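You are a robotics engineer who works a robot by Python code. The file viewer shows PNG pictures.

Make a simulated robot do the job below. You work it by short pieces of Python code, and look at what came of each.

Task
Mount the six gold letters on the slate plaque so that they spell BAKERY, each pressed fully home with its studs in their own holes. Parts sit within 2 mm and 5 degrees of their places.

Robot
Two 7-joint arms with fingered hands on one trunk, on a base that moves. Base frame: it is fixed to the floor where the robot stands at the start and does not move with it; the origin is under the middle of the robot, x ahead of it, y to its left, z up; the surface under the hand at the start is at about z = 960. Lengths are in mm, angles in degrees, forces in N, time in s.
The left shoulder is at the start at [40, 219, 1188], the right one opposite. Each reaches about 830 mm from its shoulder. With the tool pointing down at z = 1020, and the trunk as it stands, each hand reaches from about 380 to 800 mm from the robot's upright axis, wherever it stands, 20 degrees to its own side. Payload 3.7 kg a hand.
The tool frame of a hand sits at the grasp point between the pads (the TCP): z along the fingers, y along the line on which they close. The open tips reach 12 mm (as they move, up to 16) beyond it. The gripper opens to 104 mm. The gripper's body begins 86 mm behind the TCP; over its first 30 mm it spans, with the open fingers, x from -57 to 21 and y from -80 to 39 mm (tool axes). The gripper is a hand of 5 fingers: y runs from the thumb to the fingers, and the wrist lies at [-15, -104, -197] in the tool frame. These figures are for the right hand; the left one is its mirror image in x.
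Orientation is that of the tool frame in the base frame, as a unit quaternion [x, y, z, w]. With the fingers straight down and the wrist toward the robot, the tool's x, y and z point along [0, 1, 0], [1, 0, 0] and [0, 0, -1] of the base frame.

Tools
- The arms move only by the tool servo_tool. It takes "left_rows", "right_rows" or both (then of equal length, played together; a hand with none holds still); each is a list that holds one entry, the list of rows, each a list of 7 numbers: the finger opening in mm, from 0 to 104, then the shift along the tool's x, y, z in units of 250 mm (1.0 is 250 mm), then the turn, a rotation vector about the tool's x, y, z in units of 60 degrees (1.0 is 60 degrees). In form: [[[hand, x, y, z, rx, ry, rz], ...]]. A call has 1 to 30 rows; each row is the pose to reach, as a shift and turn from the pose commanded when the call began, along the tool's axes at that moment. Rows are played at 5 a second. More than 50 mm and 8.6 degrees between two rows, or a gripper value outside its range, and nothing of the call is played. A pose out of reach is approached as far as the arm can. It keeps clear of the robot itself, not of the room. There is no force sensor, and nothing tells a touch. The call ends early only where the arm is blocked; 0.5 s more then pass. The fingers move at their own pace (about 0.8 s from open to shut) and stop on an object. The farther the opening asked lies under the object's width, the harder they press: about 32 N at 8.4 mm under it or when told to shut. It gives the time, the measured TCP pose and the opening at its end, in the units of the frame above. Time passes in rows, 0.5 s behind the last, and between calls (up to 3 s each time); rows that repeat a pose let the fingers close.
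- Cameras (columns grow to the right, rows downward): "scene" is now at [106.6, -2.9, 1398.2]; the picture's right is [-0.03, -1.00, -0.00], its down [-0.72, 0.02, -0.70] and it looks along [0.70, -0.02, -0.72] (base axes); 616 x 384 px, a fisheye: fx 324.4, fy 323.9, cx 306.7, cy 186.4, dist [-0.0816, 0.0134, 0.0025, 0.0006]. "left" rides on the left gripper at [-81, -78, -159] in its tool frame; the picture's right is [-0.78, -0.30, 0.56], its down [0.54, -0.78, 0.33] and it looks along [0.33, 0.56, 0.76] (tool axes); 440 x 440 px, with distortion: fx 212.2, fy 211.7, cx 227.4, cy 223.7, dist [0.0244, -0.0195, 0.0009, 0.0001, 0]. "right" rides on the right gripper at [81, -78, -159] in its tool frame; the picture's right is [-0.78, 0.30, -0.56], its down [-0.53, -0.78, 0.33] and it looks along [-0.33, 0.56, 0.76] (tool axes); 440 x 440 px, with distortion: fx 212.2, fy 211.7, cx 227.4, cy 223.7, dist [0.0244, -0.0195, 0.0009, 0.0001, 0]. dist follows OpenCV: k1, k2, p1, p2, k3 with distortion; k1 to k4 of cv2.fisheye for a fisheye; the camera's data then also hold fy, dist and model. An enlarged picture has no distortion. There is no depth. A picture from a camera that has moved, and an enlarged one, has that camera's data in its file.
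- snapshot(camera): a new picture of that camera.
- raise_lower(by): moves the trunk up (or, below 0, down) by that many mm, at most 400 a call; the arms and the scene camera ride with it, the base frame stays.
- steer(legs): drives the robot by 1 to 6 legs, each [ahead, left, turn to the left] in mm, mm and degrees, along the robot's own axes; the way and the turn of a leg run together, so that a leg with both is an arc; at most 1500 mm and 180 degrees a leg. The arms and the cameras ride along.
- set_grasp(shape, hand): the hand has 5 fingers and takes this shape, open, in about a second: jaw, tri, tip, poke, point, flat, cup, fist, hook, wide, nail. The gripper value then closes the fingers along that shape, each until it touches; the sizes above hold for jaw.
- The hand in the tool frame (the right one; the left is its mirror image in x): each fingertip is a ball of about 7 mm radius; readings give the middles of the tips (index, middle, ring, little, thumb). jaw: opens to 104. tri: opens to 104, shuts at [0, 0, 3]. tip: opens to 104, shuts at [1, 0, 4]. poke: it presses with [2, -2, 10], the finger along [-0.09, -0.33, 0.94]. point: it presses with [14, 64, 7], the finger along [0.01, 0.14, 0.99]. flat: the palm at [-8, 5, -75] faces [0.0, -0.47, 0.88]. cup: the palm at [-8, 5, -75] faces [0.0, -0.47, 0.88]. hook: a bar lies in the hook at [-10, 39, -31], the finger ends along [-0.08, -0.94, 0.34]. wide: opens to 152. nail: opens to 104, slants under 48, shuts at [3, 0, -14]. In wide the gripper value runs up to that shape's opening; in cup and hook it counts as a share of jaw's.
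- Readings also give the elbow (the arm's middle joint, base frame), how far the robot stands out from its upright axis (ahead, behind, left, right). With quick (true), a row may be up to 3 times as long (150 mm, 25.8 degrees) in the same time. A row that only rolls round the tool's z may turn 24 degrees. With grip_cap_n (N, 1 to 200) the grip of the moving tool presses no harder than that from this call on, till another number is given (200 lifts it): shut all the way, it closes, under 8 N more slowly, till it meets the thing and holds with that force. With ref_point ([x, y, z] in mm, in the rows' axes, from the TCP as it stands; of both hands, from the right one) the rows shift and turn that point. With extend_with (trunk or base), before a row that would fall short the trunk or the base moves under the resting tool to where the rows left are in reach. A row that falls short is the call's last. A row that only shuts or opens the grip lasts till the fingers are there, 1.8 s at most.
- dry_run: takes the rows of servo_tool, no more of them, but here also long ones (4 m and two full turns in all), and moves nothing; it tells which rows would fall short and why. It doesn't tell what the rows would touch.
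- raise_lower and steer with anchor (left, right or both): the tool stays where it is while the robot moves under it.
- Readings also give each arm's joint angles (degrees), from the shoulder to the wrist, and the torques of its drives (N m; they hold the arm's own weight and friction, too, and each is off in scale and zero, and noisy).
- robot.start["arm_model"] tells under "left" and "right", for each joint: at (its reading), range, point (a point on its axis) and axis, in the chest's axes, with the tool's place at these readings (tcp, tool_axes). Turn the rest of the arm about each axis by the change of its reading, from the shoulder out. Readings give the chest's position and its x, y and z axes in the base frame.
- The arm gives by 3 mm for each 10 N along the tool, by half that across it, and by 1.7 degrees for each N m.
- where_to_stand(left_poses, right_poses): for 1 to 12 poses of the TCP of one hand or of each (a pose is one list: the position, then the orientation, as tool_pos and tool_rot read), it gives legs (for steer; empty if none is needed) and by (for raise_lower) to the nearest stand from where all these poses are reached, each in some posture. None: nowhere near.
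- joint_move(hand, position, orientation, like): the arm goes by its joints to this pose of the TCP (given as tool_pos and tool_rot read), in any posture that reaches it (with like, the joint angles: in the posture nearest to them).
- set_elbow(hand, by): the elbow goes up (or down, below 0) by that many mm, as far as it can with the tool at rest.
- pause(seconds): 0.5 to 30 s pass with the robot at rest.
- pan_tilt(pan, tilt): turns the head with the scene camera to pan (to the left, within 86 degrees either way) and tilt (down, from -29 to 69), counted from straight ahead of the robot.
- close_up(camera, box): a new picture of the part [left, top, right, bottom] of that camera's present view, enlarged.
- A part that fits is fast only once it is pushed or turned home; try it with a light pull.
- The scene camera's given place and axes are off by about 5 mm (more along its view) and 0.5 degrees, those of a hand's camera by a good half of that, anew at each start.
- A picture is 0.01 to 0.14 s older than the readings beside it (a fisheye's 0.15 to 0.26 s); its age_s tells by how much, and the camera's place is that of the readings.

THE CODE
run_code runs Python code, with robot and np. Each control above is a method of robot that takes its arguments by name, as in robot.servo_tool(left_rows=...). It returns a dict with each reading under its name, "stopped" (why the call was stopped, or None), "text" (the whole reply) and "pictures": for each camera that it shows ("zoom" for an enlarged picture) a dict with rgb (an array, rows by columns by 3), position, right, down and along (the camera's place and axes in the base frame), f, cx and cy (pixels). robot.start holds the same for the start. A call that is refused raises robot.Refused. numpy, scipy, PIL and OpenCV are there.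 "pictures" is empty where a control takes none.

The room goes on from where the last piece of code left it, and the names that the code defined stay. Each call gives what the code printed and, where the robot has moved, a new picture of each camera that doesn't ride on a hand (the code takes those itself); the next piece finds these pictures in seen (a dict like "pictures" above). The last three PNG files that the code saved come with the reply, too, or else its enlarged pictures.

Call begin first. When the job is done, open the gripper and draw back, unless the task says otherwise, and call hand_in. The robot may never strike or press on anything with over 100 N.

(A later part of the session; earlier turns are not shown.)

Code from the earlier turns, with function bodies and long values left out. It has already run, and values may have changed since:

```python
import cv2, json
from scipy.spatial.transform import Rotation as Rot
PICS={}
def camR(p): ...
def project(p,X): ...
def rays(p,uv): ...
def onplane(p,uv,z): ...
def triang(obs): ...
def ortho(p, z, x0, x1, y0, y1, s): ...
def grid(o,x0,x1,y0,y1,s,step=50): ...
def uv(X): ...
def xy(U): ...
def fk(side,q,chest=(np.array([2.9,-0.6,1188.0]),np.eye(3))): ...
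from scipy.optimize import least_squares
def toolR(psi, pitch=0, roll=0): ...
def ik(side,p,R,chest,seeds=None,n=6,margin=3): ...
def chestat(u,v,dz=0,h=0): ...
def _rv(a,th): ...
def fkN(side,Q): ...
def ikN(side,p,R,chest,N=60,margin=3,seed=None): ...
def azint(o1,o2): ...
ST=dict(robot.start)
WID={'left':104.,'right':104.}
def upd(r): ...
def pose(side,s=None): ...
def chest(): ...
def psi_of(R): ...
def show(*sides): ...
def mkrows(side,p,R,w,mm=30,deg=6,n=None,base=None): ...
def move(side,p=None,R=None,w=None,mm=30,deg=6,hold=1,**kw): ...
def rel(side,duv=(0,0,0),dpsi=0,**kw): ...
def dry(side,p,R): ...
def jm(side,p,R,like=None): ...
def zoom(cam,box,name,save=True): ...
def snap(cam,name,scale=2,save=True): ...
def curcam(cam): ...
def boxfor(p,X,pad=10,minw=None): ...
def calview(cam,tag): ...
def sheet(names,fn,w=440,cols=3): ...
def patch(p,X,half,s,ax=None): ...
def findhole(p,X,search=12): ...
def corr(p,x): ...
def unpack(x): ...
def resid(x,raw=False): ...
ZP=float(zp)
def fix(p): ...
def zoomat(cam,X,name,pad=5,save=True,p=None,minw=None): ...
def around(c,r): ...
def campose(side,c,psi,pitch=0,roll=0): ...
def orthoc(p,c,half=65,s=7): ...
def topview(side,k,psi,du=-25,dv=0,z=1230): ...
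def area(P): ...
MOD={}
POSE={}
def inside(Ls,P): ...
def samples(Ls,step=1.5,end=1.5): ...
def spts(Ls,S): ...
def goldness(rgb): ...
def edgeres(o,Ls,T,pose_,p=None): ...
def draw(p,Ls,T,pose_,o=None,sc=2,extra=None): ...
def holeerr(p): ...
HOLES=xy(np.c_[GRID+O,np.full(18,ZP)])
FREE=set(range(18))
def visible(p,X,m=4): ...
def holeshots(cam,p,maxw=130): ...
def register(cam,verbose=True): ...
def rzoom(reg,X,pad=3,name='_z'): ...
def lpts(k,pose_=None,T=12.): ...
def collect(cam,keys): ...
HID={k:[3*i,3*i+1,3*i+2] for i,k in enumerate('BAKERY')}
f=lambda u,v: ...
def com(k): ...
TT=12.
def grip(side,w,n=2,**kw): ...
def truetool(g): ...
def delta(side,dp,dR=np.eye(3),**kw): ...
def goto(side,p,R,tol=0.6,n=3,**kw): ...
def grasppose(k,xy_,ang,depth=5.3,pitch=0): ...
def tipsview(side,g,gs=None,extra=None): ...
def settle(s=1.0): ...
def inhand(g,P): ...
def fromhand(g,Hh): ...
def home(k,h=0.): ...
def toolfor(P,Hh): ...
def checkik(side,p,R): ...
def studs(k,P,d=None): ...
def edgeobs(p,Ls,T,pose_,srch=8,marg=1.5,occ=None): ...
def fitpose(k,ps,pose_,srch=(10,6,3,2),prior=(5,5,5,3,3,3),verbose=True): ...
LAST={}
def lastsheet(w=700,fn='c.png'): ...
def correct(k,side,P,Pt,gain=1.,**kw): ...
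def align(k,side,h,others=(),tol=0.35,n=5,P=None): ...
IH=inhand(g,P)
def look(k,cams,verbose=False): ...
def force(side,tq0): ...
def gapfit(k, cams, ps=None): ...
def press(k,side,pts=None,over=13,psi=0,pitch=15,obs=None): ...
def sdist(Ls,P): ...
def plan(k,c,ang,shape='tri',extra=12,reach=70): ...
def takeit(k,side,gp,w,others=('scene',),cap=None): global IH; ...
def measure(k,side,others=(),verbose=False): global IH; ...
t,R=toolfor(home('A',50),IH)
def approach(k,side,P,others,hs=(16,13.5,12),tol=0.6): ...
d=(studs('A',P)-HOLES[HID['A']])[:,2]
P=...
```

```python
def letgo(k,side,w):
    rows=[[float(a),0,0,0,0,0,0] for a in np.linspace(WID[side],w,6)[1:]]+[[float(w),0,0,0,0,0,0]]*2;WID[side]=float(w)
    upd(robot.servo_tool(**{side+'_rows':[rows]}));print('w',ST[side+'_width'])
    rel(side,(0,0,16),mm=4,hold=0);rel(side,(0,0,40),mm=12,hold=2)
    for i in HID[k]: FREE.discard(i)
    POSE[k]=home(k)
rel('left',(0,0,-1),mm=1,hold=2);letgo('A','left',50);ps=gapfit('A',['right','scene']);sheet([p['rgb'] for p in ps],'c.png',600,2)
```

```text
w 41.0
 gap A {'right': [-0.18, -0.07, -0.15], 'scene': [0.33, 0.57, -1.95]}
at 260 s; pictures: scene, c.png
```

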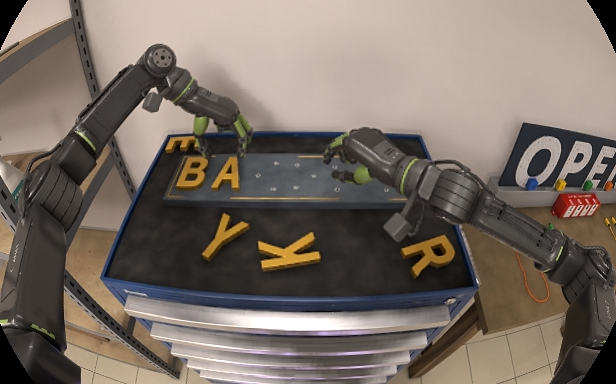

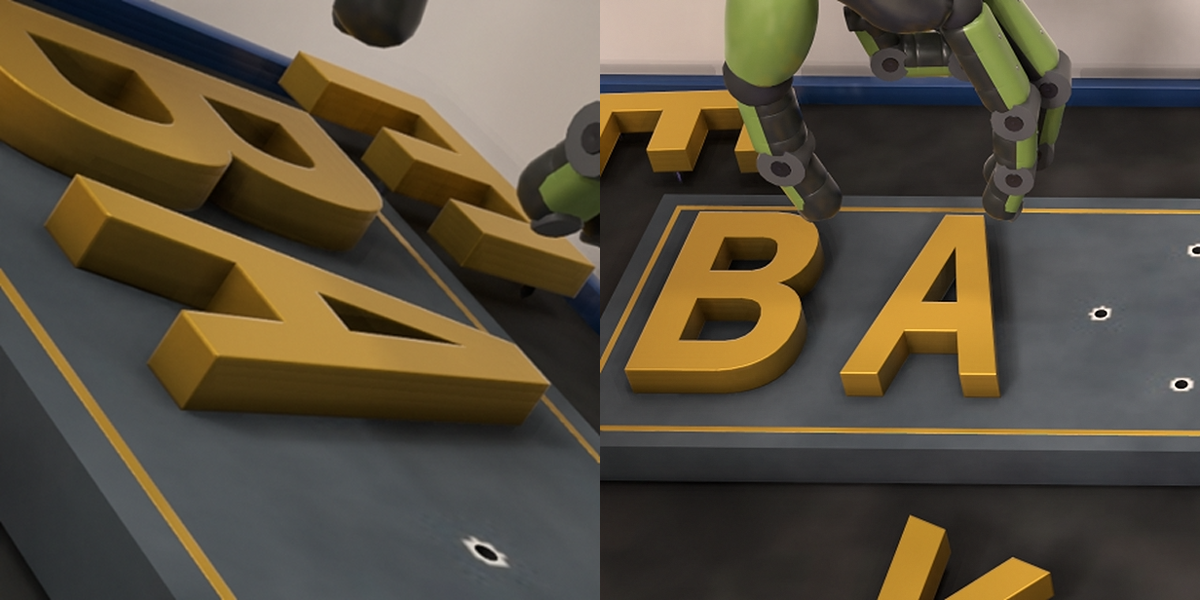

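```python
move('right',xy([570,-90,1090]),toolR(40,40));move('right',xy([560,-170,1110]),toolR(30,30))
gp,gR=grasppose('K',(-10.7,6),-90,depth=4.3);checkik('left',gp,gR)
move('left',xy([540,170,1070]),toolR(-35),w=52);move('left',gp+[0,0,40],gR,hold=2);show()
g=goto('left',gp+[0,0,20],gR,tol=1.0,n=2,mm=8);look('K',['left','scene']);print(uv(POSE['K'][0]),uv(grasppose('K',(-10.7,6),-90,depth=4.3)[0]-gp));gs=LAST['gs'][1]
sheet(tipsview('left',g,gs),'c.png',600,2)
```

```text
ik err 0.0 [  84.   22.  -87.  123.   50. -107.  107.] elbow [ 384.  385. 1163.]
left uvz [ 453.81  103.77 1019.4 ] psi 12.58 zdir [   0.1   -0.3 -100. ] w 51.6 q [  92.   22.  -88.  124.   58. -105.  109.] elb [ 388.  387. 1212.]
right uvz [ 559.02 -171.09 1109.8 ] psi 29.71 zdir [ 43.5  24.8 -86.5] w 12.0 q [ 84.  78. -78. 120.  70. -32.  25.] elb [ 172. -458. 1194.]
  goto err [  0.73  -0.39 -19.59] [0.07 0.07 0.09] holes 12
  goto err [-0.33 -0.01  0.59] [ 0.   -0.5   0.01] holes 11
  goto err [-0.25 -0.35  0.53] [-0.04 -0.03  0.03] holes 11
 K gap at studs [-10.17 -10.09 -10.1 ] xy [-182.73  -47.46] psi 102.64 [206, 136]
[466.34  98.61 981.28] [ 0.09  0.08 -0.56]
at 270 s; pictures: scene, c.png
```

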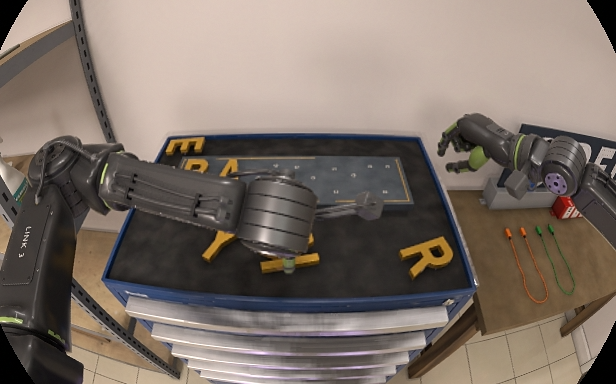

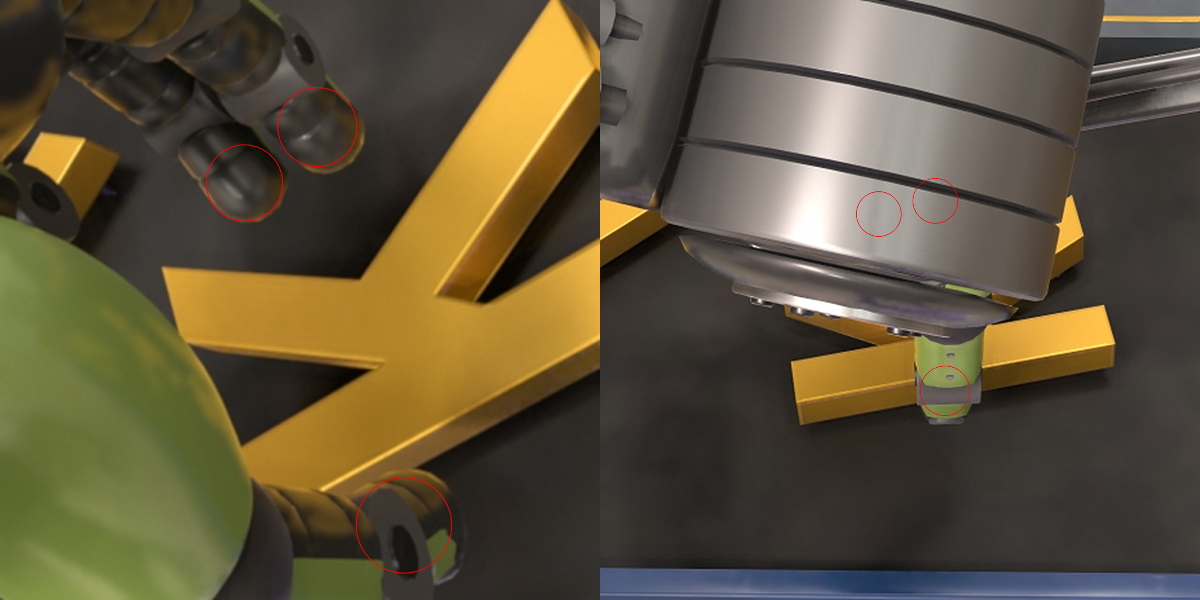

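```python
P=takeit('K','left',gp,27,others=());i1=draw(LAST['ps'][0],MOD['K'],TT,P,LAST['os'][0])
rel('left',(0,0,20),mm=5,hold=2);P=measure('K','left');i2=draw(LAST['ps'][0],MOD['K'],TT,P,LAST['os'][0]);sheet([i1,i2],'c.png',600,2)
```

```text
at grasp, err [-0.02  0.44  0.87]
w 32.2 [[-7.9, 23.5, 3.9], [8.2, 25.2, 3.8], [25.0, -4.5, -64.8], [37.3, -6.6, -69.7], [0.3, -21.1, 1.7]]
 K tip-hole [[-203.9, -75.62, -19.57], [-218.53, 6.09, -19.64], [-120.98, -71.96, -19.44]] psi 102.67 tilt [-0.09  0.13] ih [-6.45 12.34  0.09] [140] holes [11]
 K tip-hole [[-204.84, -76.14, -0.27], [-219.54, 5.6, -0.75], [-121.86, -72.42, -0.11]] psi 102.77 tilt [0.16 0.5 ] ih [-6.41 11.99  0.86] [179] holes [11]
at 275 s; pictures: scene, c.png
```

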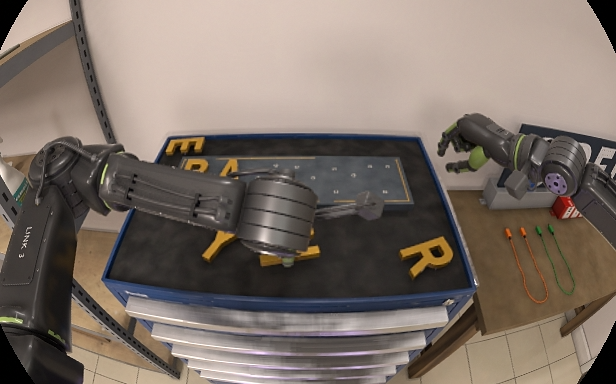

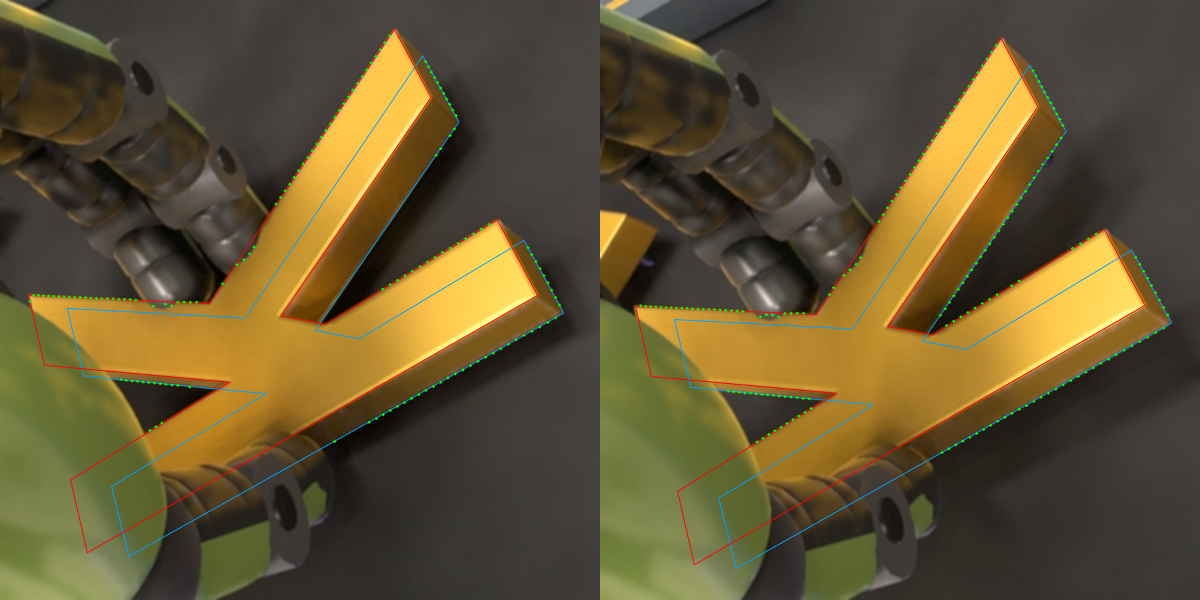

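```python
rel('left',(0,0,30),mm=12);P=measure('K','left')
t,R=toolfor(home('K',45),IH);checkik('left',t,R);move('left',t,R,mm=20,hold=2);show('left')
move('right',xy([585,-50,1060]),toolR(45,45),hold=2);show('right')
P=measure('K','left',['right','scene']);correct('K','left',P,home('K',22),mm=8);P=measure('K','left',['right','scene']);lastsheet(650)
```

```text
K tip-hole [[-204.2, -76.58, 29.2], [-218.95, 5.19, 28.89], [-121.19, -72.8, 29.87]] psi 102.82 tilt [-0.43  0.62] ih [-6.62 11.86  0.84] [167] holes [12]
ik err 0.0 [ 90.  16. -80.  39. 116. -82. -69.] elbow [ 394.  356. 1207.]
left uvz [ 657.77  162.79 1038.5 ] psi -89.96 zdir [   2.2    0.3 -100. ] w 30.9 q [ 90.  19. -78.  43. 114. -82. -67.] elb [ 391.  369. 1201.]
right uvz [ 585.57  -51.21 1061.7 ] psi 45.37 zdir [ 50.2  50.2 -70.4] w 12.0 q [ 65.  62. -74. 113.  46.  -8.  32.] elb [ 237. -422. 1134.]
 K tip-hole [[-1.66, 0.27, 36.65], [-1.28, 0.73, 37.5], [-1.25, -0.18, 35.64]] psi 0.65 tilt [-1.33 -0.14] ih [-6.51 12.23  0.96] [173, 87, 173] holes [9, 12, 11]
 K tip-hole [[0.95, -0.38, 11.57], [0.21, -1.21, 11.18], [0.23, 0.47, 11.75]] psi -1.20 tilt [ 0.4  -0.19] ih [-6.39 12.15  1.04] [194, 73, 184] holes [9, 11, 8]
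at 285 s; pictures: scene, c.png
```

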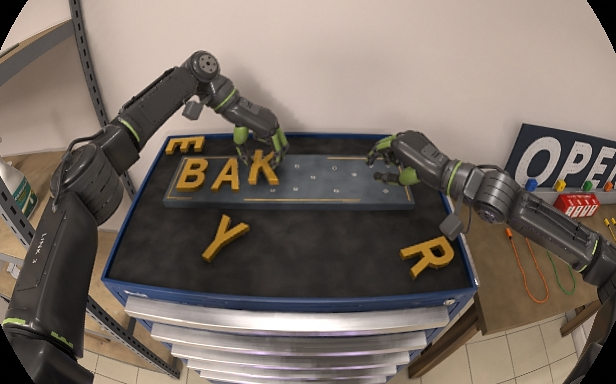

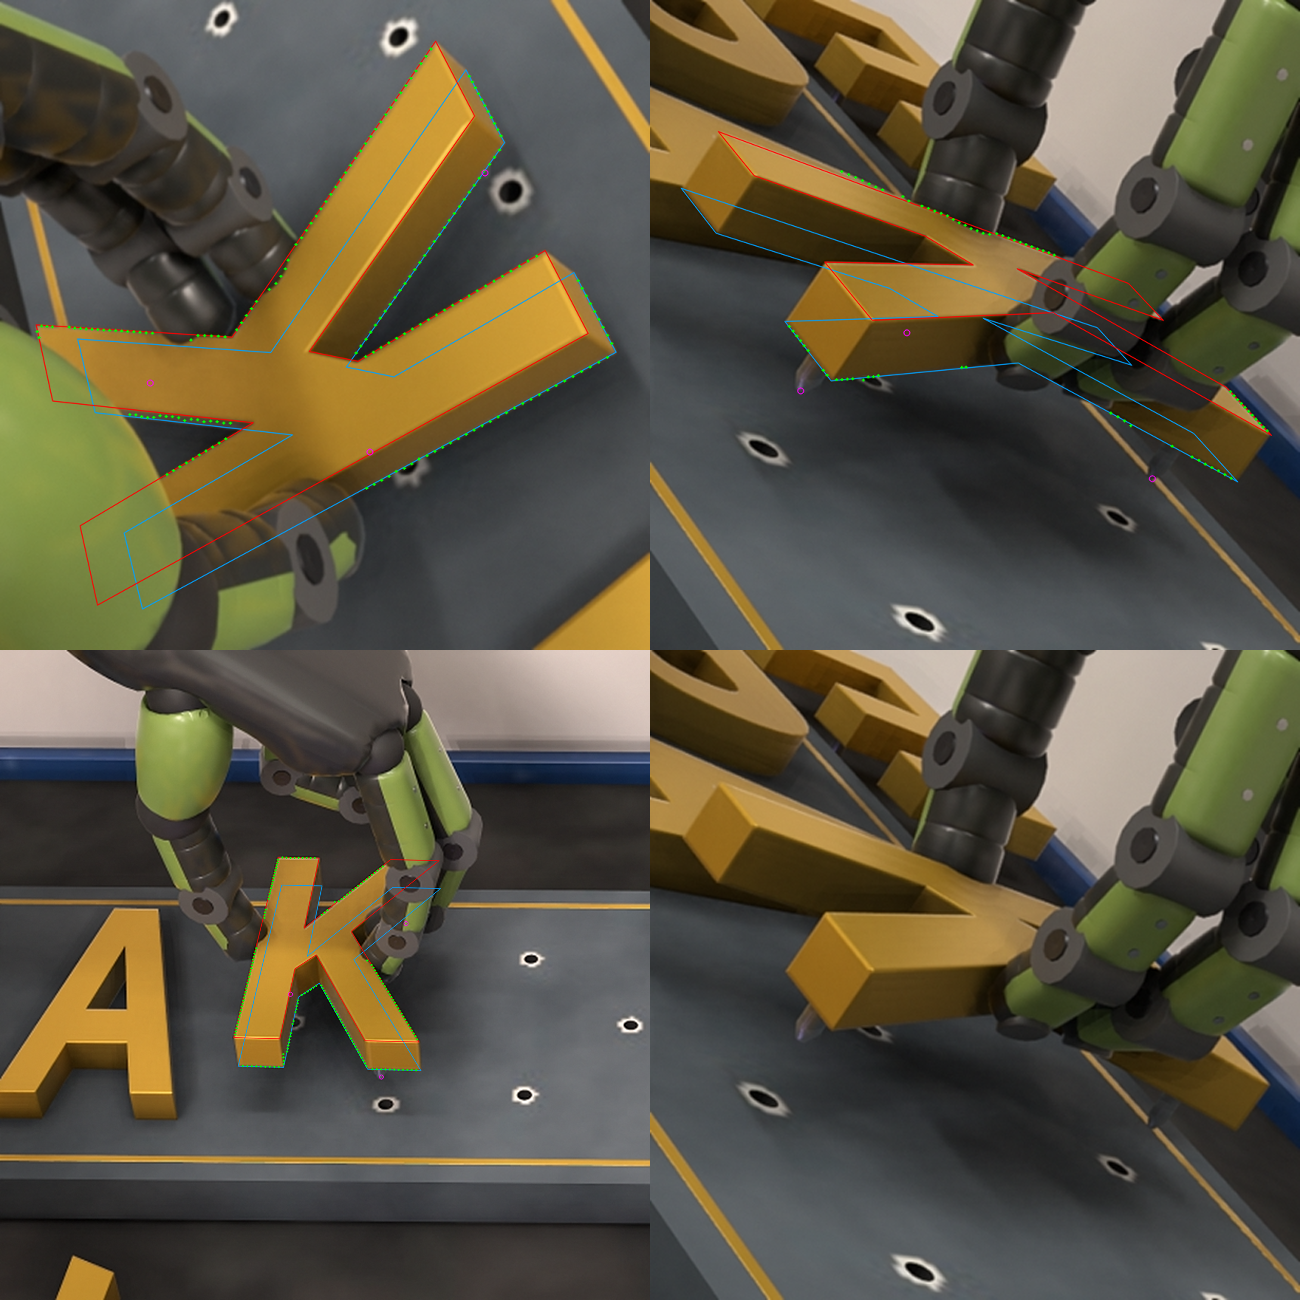

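```python
def correct2(k,side,P,h,gain=0.65,**kw):
    Hm=home(k,h);dR=Rot.from_rotvec(gain*Rot.from_matrix(Hm[1]@P[1].T).as_rotvec()).as_matrix();t,R=truetool(LAST['g'])
    c=studs(k,P).mean(0);ct=studs(k,Hm).mean(0);tn=c+np.array([gain,gain,1])*(ct-c)+dR@(t-c);kw.setdefault('hold',3);return delta(side,tn-t,dR,**kw)
def approach(k,side,P,others,hs=(18,15,12.5),tol=0.6,n=5):
    for h in hs:
        correct2(k,side,P,h,mm=2);P=measure(k,side,others)
    for i in range(n):
        e=studs(k,P)-HOLES[HID[k]]
        if np.linalg.norm(e[:,:2],axis=1).max()<tol: break
        correct2(k,side,P,hs[-1]-0.5*(i%2==0),gain=0.5,mm=2);P=measure(k,side,others)
    return P
def insert(k,side,P,others):
    d=(studs(k,P)-HOLES[HID[k]])[:,2]
    rel(side,(0,0,-d.mean()-3),mm=1.2,hold=3);P=measure(k,side,others);d=(studs(k,P)-HOLES[HID[k]])[:,2]
    if d.max()<-1.5:
        rel(side,(0,0,-(10+d.mean())),mm=1.2,hold=3);P=measure(k,side,others)
    else: print('NOT IN')
    return P
P=approach('K','left',P,['right','scene'])
if np.linalg.norm((studs('K',P)-HOLES[HID['K']])[:,:2],axis=1).max()<0.7: P=insert('K','left',P,['right','scene'])
lastsheet(500)
```

```text
K tip-hole [[-0.38, 0.62, 7.6], [0.0, 1.06, 7.22], [0.01, 0.18, 7.93]] psi 0.63 tilt [ 0.51 -0.04] ih [-6.82 12.18  0.89] [179, 89, 187] holes [9, 11, 8]
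 K tip-hole [[-0.14, -0.16, 5.0], [0.24, 0.28, 5.04], [0.25, -0.61, 4.72]] psi 0.64 tilt [-0.22 -0.2 ] ih [-6.56 12.51  1.16] [175, 99, 182] holes [9, 11, 8]
 K tip-hole [[0.34, -0.23, 2.61], [0.57, 0.03, 2.62], [0.57, -0.49, 2.3]] psi 0.37 tilt [-0.23 -0.25] ih [-6.58 12.44  0.97] [184, 93, 185] holes [9, 11, 7]
 K tip-hole [[-0.01, 0.46, 2.07], [-0.1, 0.37, 2.0], [-0.1, 0.56, 1.78]] psi -0.14 tilt [-0.16 -0.3 ] ih [-6.58 12.46  1.02] [186, 104, 181] holes [8, 11, 7]
 K tip-hole [[0.15, -0.21, -2.64], [-0.57, -1.0, -3.67], [-0.53, 0.59, -1.89]] psi -1.14 tilt [ 1.27 -0.25] ih [-6.33 12.29  0.68] [193, 95, 179] holes [8, 9, 7]
 K tip-hole [[-0.25, -0.24, -9.78], [-0.63, -0.68, -9.8], [-0.63, 0.2, -9.84]] psi -0.63 tilt [-0.03 -0.07] ih [-6.67 12.46  0.89] [132, 87, 150] holes [8, 9, 7]
at 293 s; pictures: scene, c.png
```

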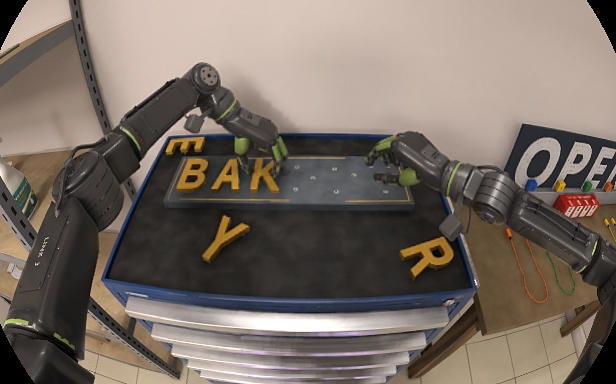

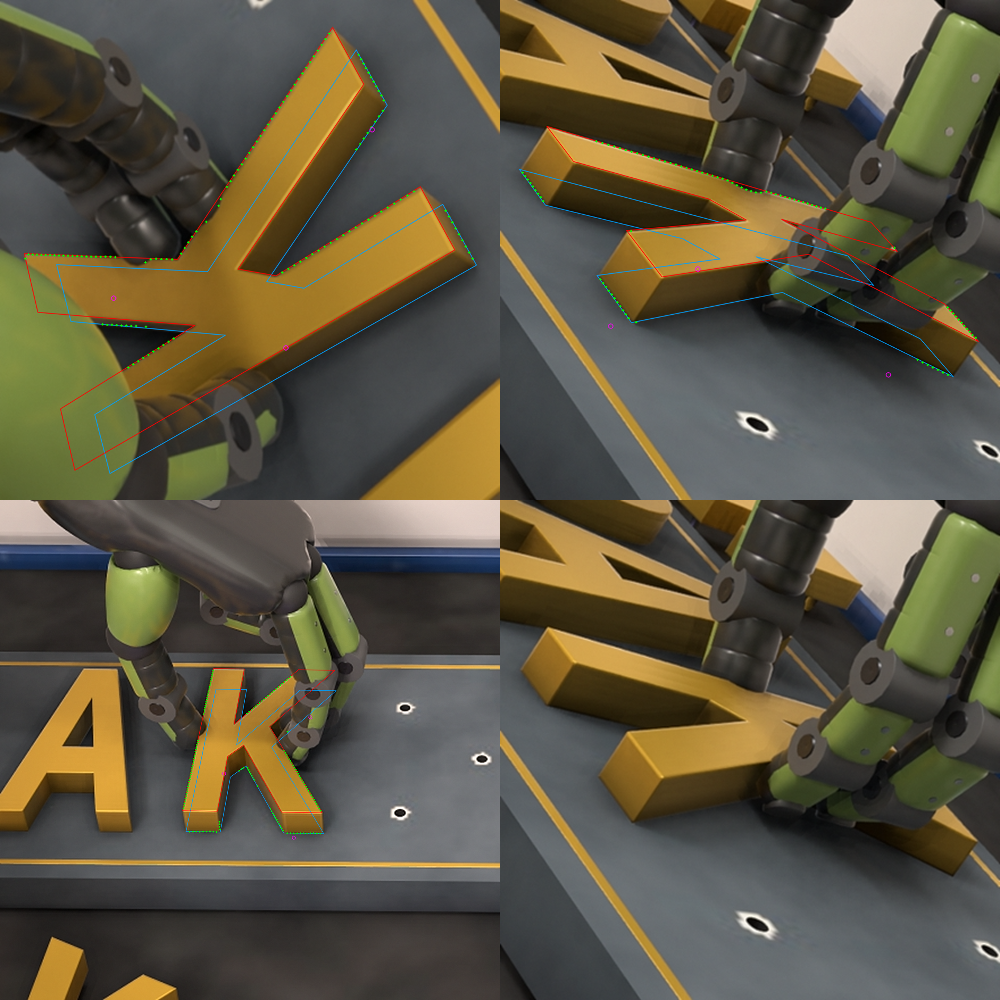

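```python
letgo('K','left',48);ps=gapfit('K',['right']);i0=ps[0]['rgb']
move('right',xy([560,-170,1110]),toolR(30,30))
move('left',xy([660,260,1080]),toolR(-40,5),w=60);move('left',xy([720,385,1070]),toolR(4,12),hold=2);show('left');print(uv(ST['chest position']))
FREE0=set(FREE);g=register('left');gs=register('scene')
Cn=xy(np.array([[740,300,975],[740,450,975],[850,300,975],[850,450,975]]))
ze=rzoom(g,Cn,0);zs=rzoom(gs,Cn,0);PICS['ze']=ze;PICS['zs']=zs
sheet([i0,ze['rgb'],zs['rgb'],curcam('left')['rgb']],'c.png',880,2)
```

```text
w 47.9
 gap K {'right': [-0.03, -0.11, -0.1]}
left uvz [ 721.32  383.34 1069.7 ] psi 4.28 zdir [ 20.9   2.  -97.8] w 58.4 q [ 96.  49. -93.  78.  62. -53.  43.] elb [ 307.  512. 1227.]
[  48.67   67.57 1204.7 ]
 reg left [] [0. 0. 0. 0. 0. 0.] max px -1.00
 reg scene [9, 10, 11, 12, 13, 14, 15, 16, 17] [-3.47 -2.27  2.99  0.12 -0.02  0.12] max px 0.05
at 305 s; pictures: scene, c.png
```

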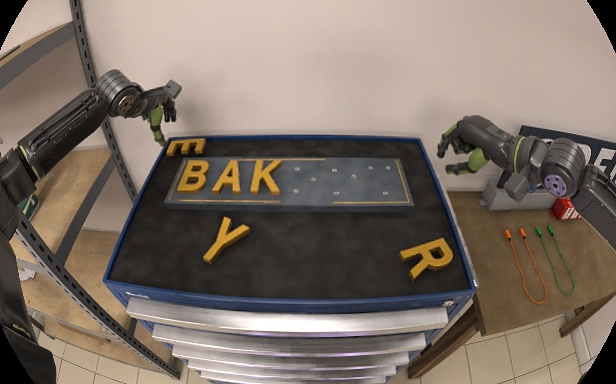

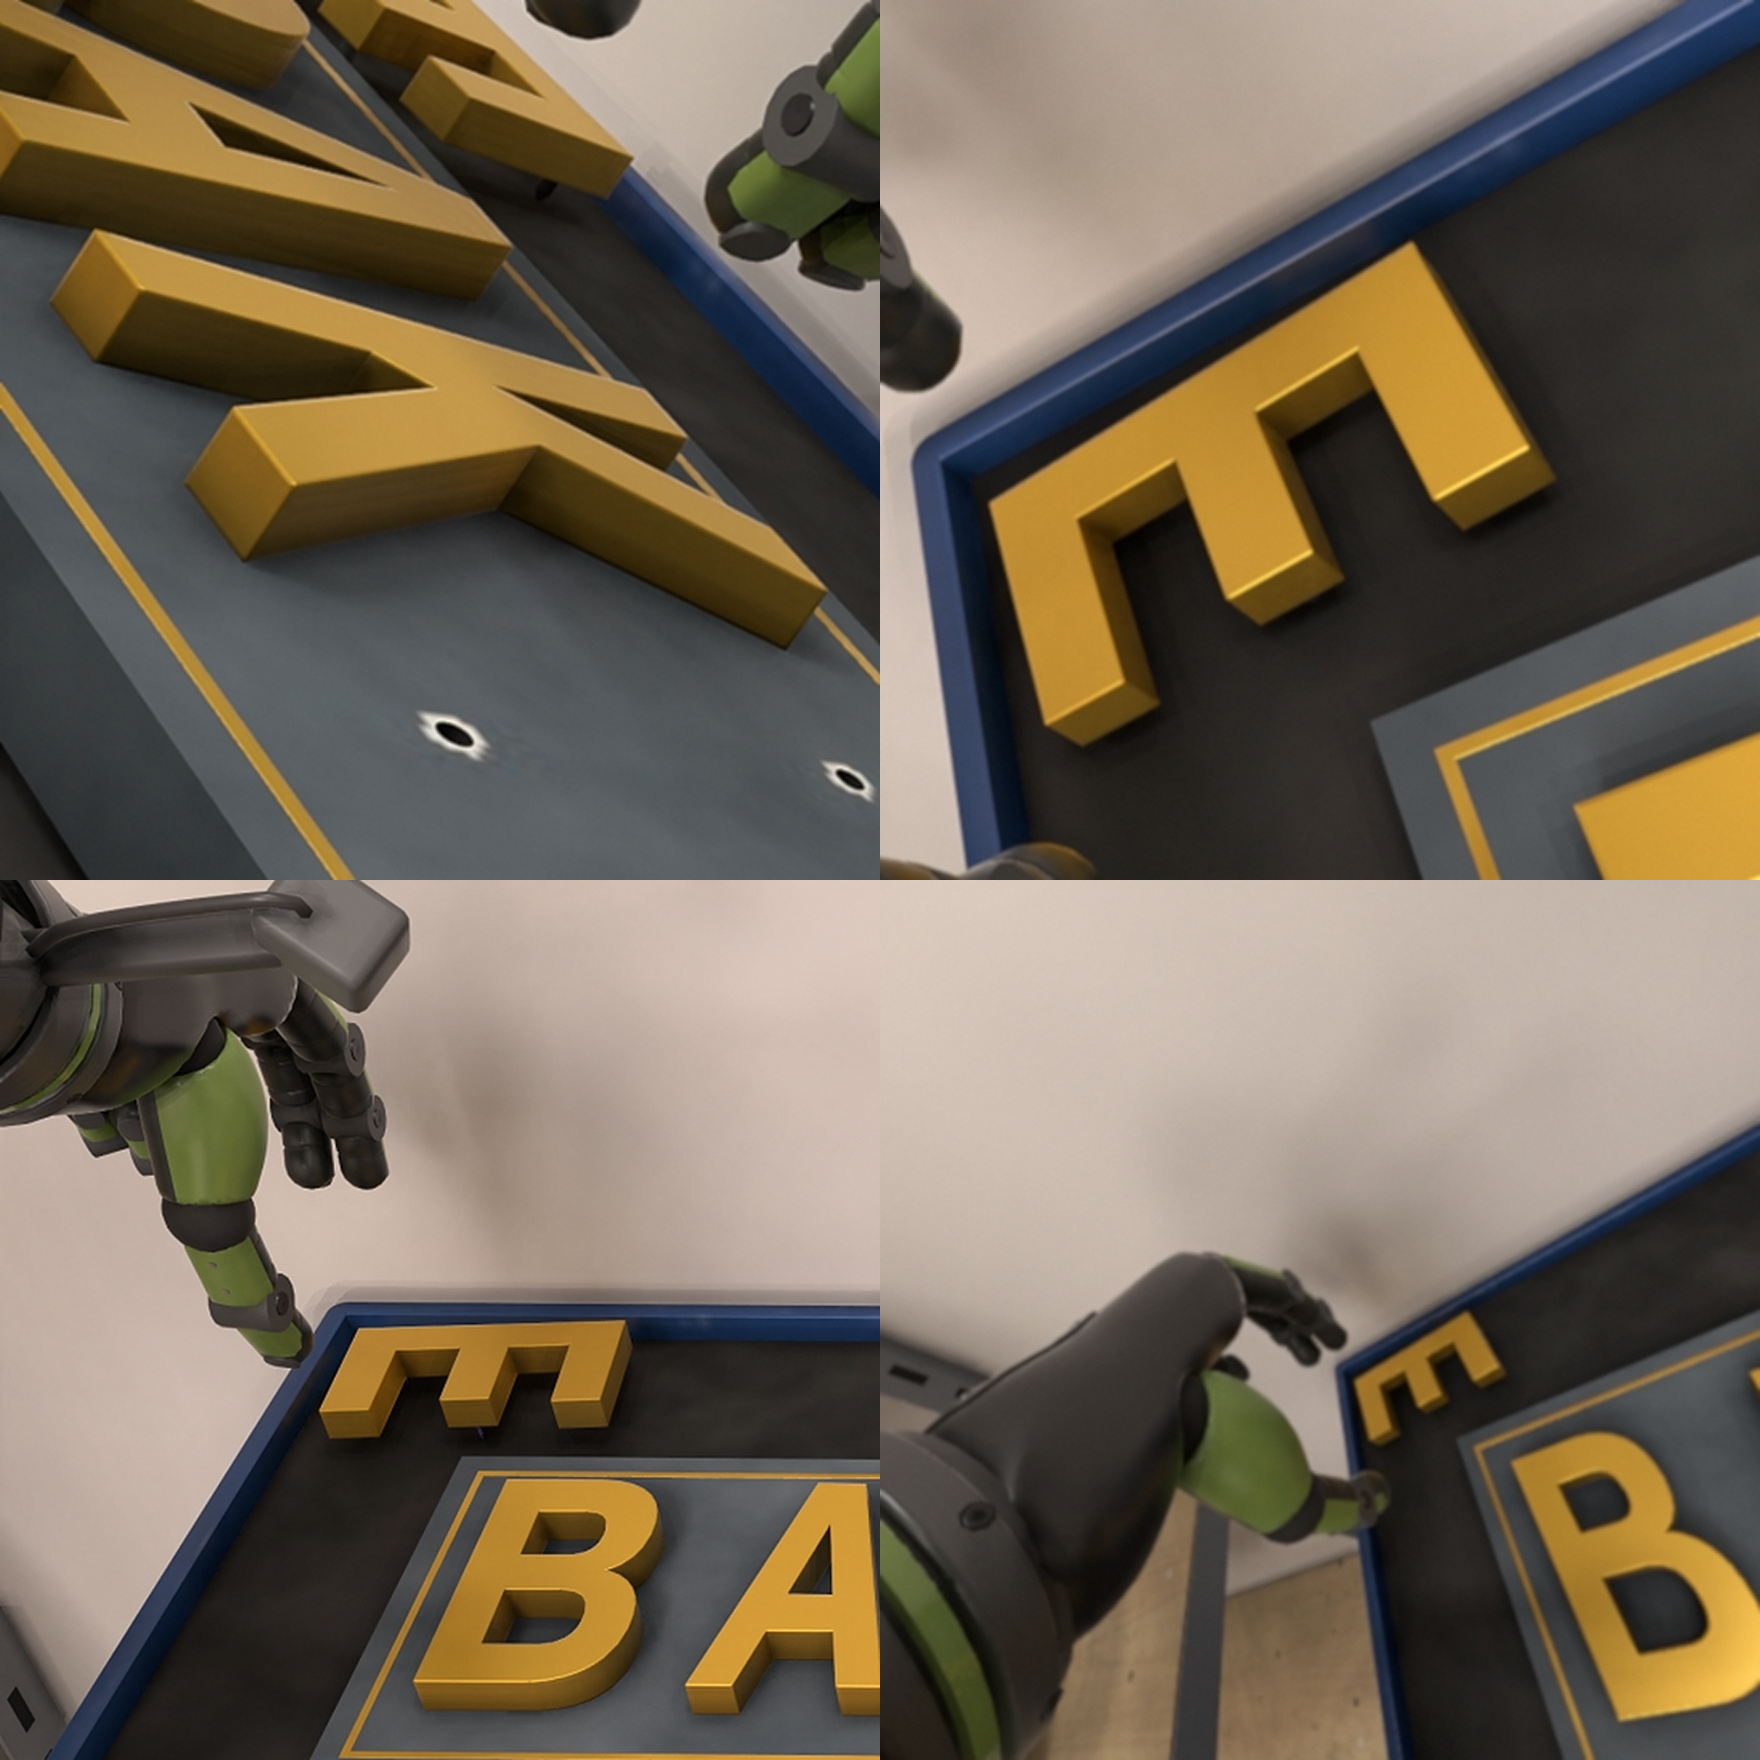

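```python
PLACED=['B','A','K']
def register(cam,verbose=True,use=None):
    p=fix(curcam(cam));zs=holeshots(cam,p);obs=[]
    for z in zs:
        for i in sorted(FREE):
            if visible(z,HOLES[i:i+1],-10)[0]:
                f=findhole(z,HOLES[i],9)
                if f: obs.append((z,i,f[0]))
    eo=[];x0=np.array([-3.5,-2.2,3,.12,-.02,.13]) if cam=='scene' else np.zeros(6)
    def res(x): return np.r_[np.concatenate([(project(corr(z,x),HOLES[i])[0]-q)/0.12 for z,i,q in obs]+[[]]),(x-x0)/[2,2,2,.2,.2,.2]]
    s=least_squares(res,x0,method='lm');ee=lambda s:np.abs(s.fun[:-6]).reshape(-1,2).max(1)*0.12;e=ee(s)
    while len(obs)>4 and e.max()>0.6:
        obs.pop(int(e.argmax()));s=least_squares(res,x0,method='lm');e=ee(s)
    x=s.x;nh=len({i for _,i,_ in obs})
    if use is None: use=nh<5
    if use:
        ks=[k for k in PLACED if visible(p,lpts(k),0).mean()>0.6];ks=sorted(ks,key=lambda k:np.linalg.norm(POSE[k][0]-p['position']))[:3]
        zl=[(k,fix(zoomat(cam,lpts(k),'_h',pad=8,save=False,p=p))) for k in ks]
        for sr in (14,8,3,2):
            eo=[(k,z,edgeobs(corr(z,x),MOD[k],TT,POSE[k],srch=sr)) for k,z in zl];eo=[a for a in eo if len(a[2]['q'])>25]
            f=lambda x:np.concatenate([res(x)]+[0.3*(lambda r:r/np.sqrt(1+(r/(0.3*sr))**2)**(1 if sr<4 else .5))(edgeres(o,MOD[k],TT,POSE[k],p=corr(z,x))) for k,z,o in eo])
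            x=least_squares(f,x,method='lm').x
    if verbose: print(' reg',cam,sorted({i for _,i,_ in obs}),[(k,len(o['q']),round(float(np.median(np.abs(edgeres(o,MOD[k],TT,POSE[k],p=corr(z,x))))),2)) for k,z,o in eo],x)
    return dict(cam=cam,x=x,p=corr(p,x),obs=obs)
g=register('left');ze2=corr(ze,g['x'])
X,e=triang([(ze2,np.array([61,461])/2),(zs,np.array([347,436])*616/880)]);print('rim inner corner',uv(X),e)
for px in [(33,465),(50,433),(780,0),(880,5)]: print(px,uv(onplane(ze2,np.array(px)/2,X[2])[0]))
print('mat corner',uv(onplane(ze2,np.array([93,478])/2,959.5)[0]))
print('plaque corner',uv(onplane(ze2,np.array([491,721])/2,ZP)[0]))
look('E',['left','scene'],True);print(uv(lpts('E')[:12]))
```

```text
reg left [] [('B', 238, 0.18)] [ 0.29  1.53  0.3   0.04 -0.03 -0.06]
rim inner corner [825.87 441.24 968.45] [0.0016339288488890307, 0.001633928848895755]
(33, 465) [828.88 448.62 968.45]
(50, 433) [834.67 442.96 968.45]
(780, 0) [837.77 273.23 968.45]
(880, 5) [824.88 260.91 968.45]
mat corner [824.8  439.25 959.5 ]
plaque corner [726.95 364.72 979.41]
 reg left [] [('B', 242, 0.18)] [ 0.29  1.53  0.3   0.04 -0.03 -0.06]
 reg scene [9, 10, 11, 12, 13, 14, 15, 16, 17] [] [-3.63 -2.38  3.03  0.13 -0.03  0.12]
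 fit E [777.01 374.74 981.88] psi -86.15 tilt [0.43 0.13] [(239, 0.17), (216, 0.14)] bias [0.97 0.37]
 E gap at studs [-9.62 -9.41 -9.74] xy [132.88 296.8 ] psi -86.15 [239, 216]
[[748.46 420.56 981.99]
 [749.38 403.   982.02]
 [784.99 405.12 981.75]
 [786.54 383.61 981.79]
 [755.3  381.38 982.03]
 [756.45 364.06 982.06]
 [787.64 365.93 981.82]
 [789.21 345.32 981.86]
 [755.31 342.77 982.11]
 [756.53 325.48 982.15]
 [805.66 328.83 981.77]
 [799.4  424.13 981.6 ]]
at 305 s; pictures: 1024_zoom.png, 1025_zoom.png, 1026_zoom.png
```

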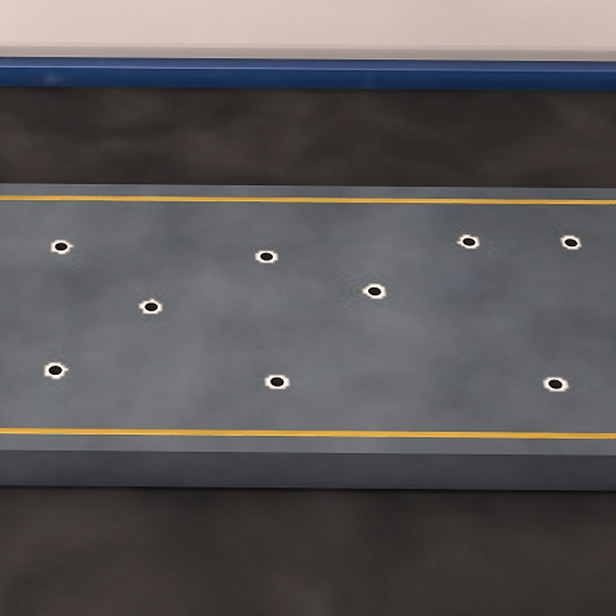

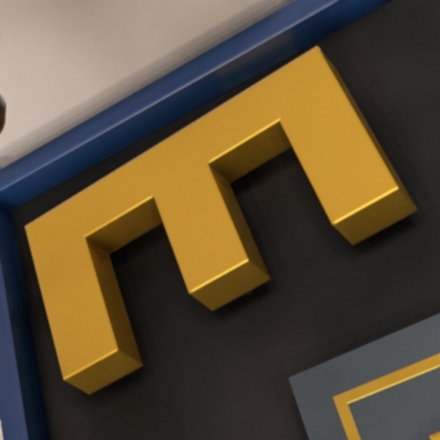

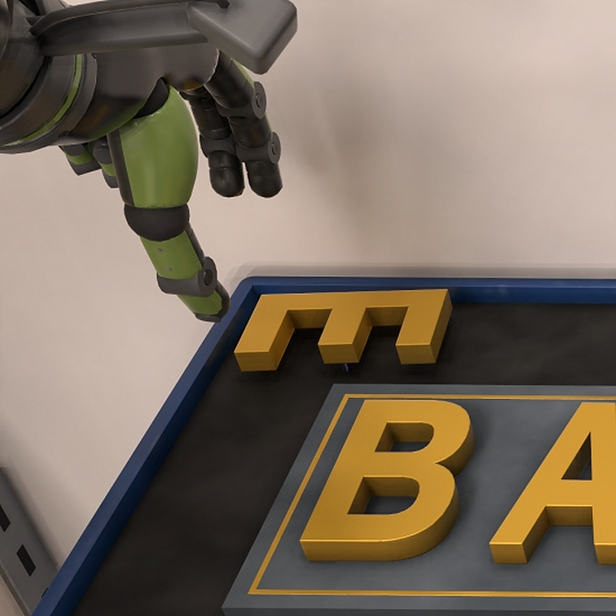

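```python
def uzint(obs):
    A=[];b=[]
    for p,px in obs:
        o=uv(p['position']);d=uv(rays(p,np.array(px))[0]);n=np.array([d[2],-d[0]]);n/=np.linalg.norm(n);A.append(n);b.append(n@o[[0,2]])
    return np.linalg.lstsq(np.array(A),np.array(b),rcond=None)[0]
print('table back edge u,z',uzint([(PICS['lookR'],np.array([600,456])/2),(PICS['R1'],np.array([500,486])/2),(PICS['R2'],np.array([560,610])/2)][:2]))
zoom('left',[150,310,270,430],'w',save=False)
move('left',xy([620,230,1090]),toolR(-40),w=56);move('left',xy([560,90,1080]),toolR(-90),hold=2)
g=register('left');gs=register('scene');t,R=truetool(g);c=t+R@[-9,0,-40];z=rzoom(gs,np.r_[around(c,80),around(c+[0,0,60],80),around(c-[0,0,60],80)],0)
ims=[]
for x in (-9,9):
    im,ok,W=patch(z,t+R@[x,0,-40],80,5,ax=(R[:,2],R[:,1]));im=np.clip(im,0,255).astype(np.uint8)
    for y in (0,40,50,60): cv2.line(im,(400+5*y,0),(400+5*y,800),(255,0,0),1)
    cv2.line(im,(0,600),(800,600),(255,0,0),1);ims.append(im)
sheet(ims+['w'],'c.png',660,3)
```

```text
table back edge u,z [807.37 809.83]
 reg left [13, 14, 15] [('K', 215, 0.6)] [ 0.26 -0.61  0.31 -0.07  0.1  -0.12]
 reg scene [9, 11, 12, 13, 14, 15, 16, 17] [] [-4.   -2.29  2.91  0.13 -0.05  0.13]
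at 310 s; pictures: scene, c.png
```

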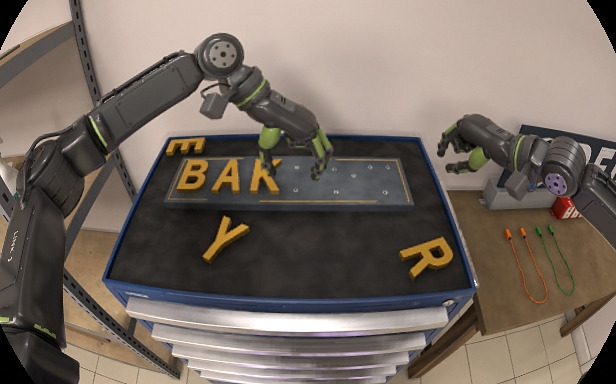

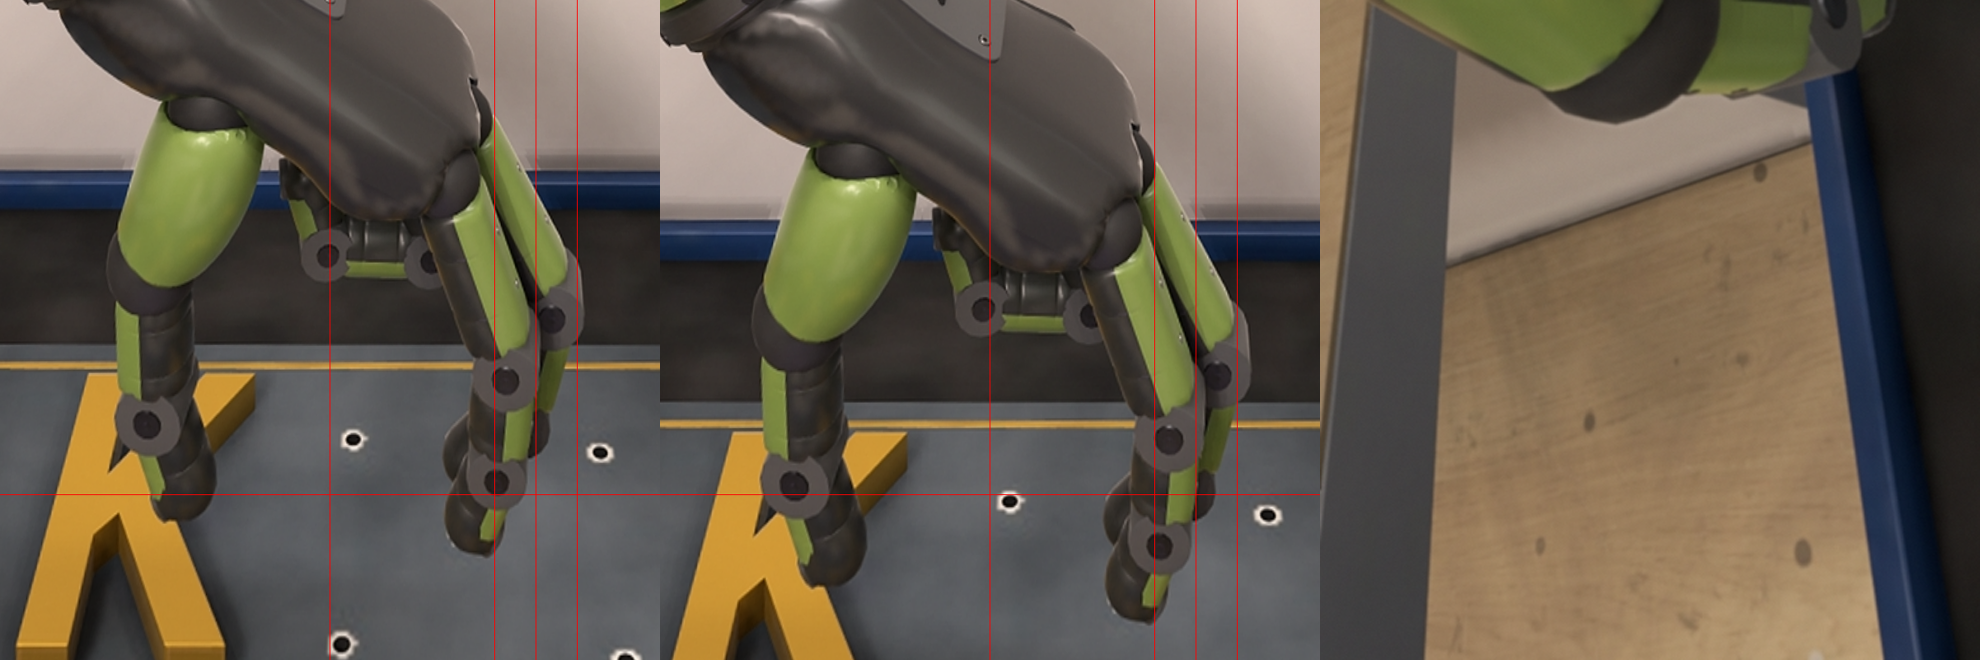

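```python
upd(robot.set_grasp(shape='tip',hand='left'));grip('left',57,4);print(ST['left_fingertips'])
g=register('left');gs=register('scene');t,R=truetool(g);c=t+R@[0,0,-40];z=rzoom(gs,np.r_[around(c,80),around(c+[0,0,60],80),around(c-[0,0,60],80)],0)
im,ok,W=patch(z,t+R@[-2,0,-40],80,5,ax=(R[:,2],R[:,1]));im=np.clip(im,0,255).astype(np.uint8)
for y in (0,40,50,60): cv2.line(im,(400+5*y,0),(400+5*y,800),(255,0,0),1)
cv2.line(im,(0,600),(800,600),(255,0,0),1);sheet([im],'c.png',700,1)
gp,gR=grasppose('E',(-2.15,-0.2),90,depth=5.3);print(uv(gp),psi_of(gR));checkik('left',gp,gR);checkik('left',gp+[0,0,40],gR)
```

```text
[[-0.1, 35.0, 3.6], [8.8, -2.9, -46.5], [25.0, -7.5, -54.9], [37.4, -8.1, -62.2], [0.4, -37.2, 3.5]]
 reg left [14, 17] [('K', 220, 1.22)] [-0.1  -0.19  0.82 -0.17  0.09  0.03]
 reg scene [9, 10, 11, 12, 13, 14, 15, 16, 17] [] [-3.85 -2.36  2.96  0.14 -0.04  0.12]
[779.1  375.07 980.26] 3.8536962964651313
ik err 0.0 [ 86.  25. -83.  32.  75. -53.  14.] elbow [ 381.  399. 1183.]
ik err 0.0 [ 89.  25. -83.  32.  76. -57.  13.] elbow [ 381.  400. 1203.]
at 314 s; pictures: scene, c.png
```

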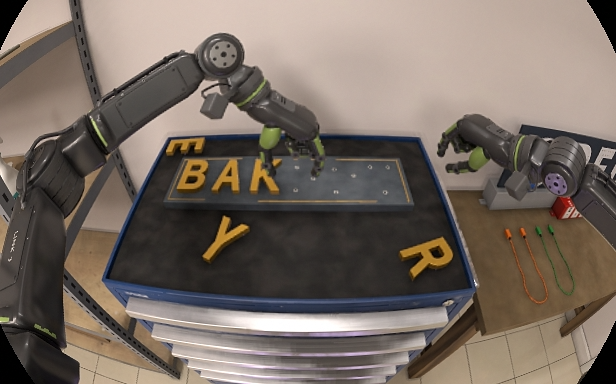

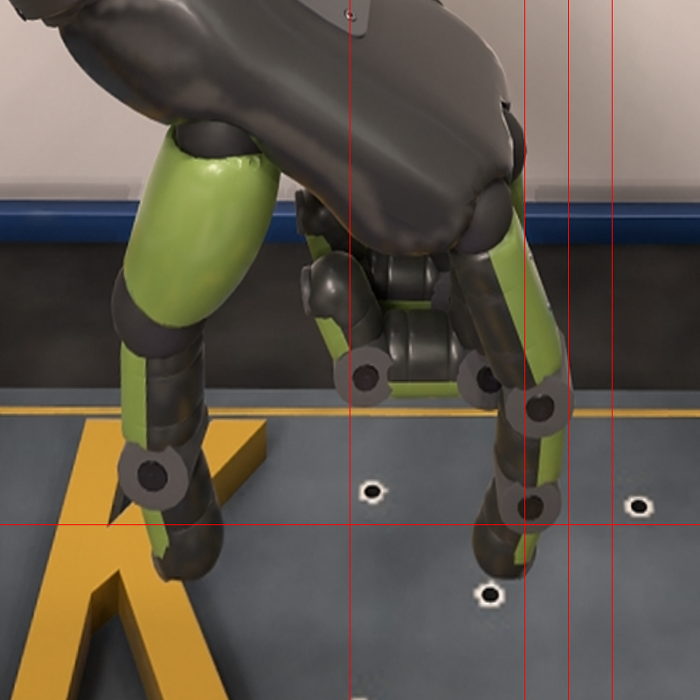

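```python
move('left',xy([680,300,1070]),toolR(-25));move('left',gp+xy([-15,0,45]),gR,mm=15,hold=2);show('left')
for k in 'BAK': look(k,['right','scene'])
g=goto('left',gp+[0,0,20],gR,tol=0.9,n=3,mm=6);look('E',['left','scene']);gp2,gR2=grasppose('E',(-2.15,-0.2),90,depth=5.3);print(uv(gp2-gp))
gs=LAST['gs'][1];sheet(tipsview('left',g,gs),'c.png',600,2)
```

```text
left uvz [ 762.54  373.28 1026.2 ] psi 3.72 zdir [   0.4   -0.5 -100. ] w 57.5 q [ 92.  32. -91.  45.  78. -56.  21.] elb [ 364.  435. 1220.]
 B gap at studs [0.34 0.12 0.17] xy [-0.01 -0.09] psi -0.09 [91, 148]
 A gap at studs [-0.11 -0.08 -0.25] xy [-0.71  0.58] psi 0.02 [89, 186]
 K gap at studs [ 0.06 -0.01 -0.01] xy [-0.39  0.11] psi -0.17 [132, 197]
  goto err [ 15.02   0.35 -25.27] [0.33 0.22 0.25] holes 0
  goto err [0.28 1.03 0.35] [ 0.02  0.09 -0.14] holes 0
  goto err [ 0.34 -1.86 -0.28] [-0.11  0.12 -0.19] holes 0
  goto err [1.38 1.31 0.09] [-0.1  -0.66 -0.16] holes 0
 E gap at studs [ -9.74  -9.41 -10.01] xy [132.98 297.1 ] psi -86.20 [177, 188]
[ 0.15  0.32 -0.09]
at 322 s; pictures: scene, c.png
```

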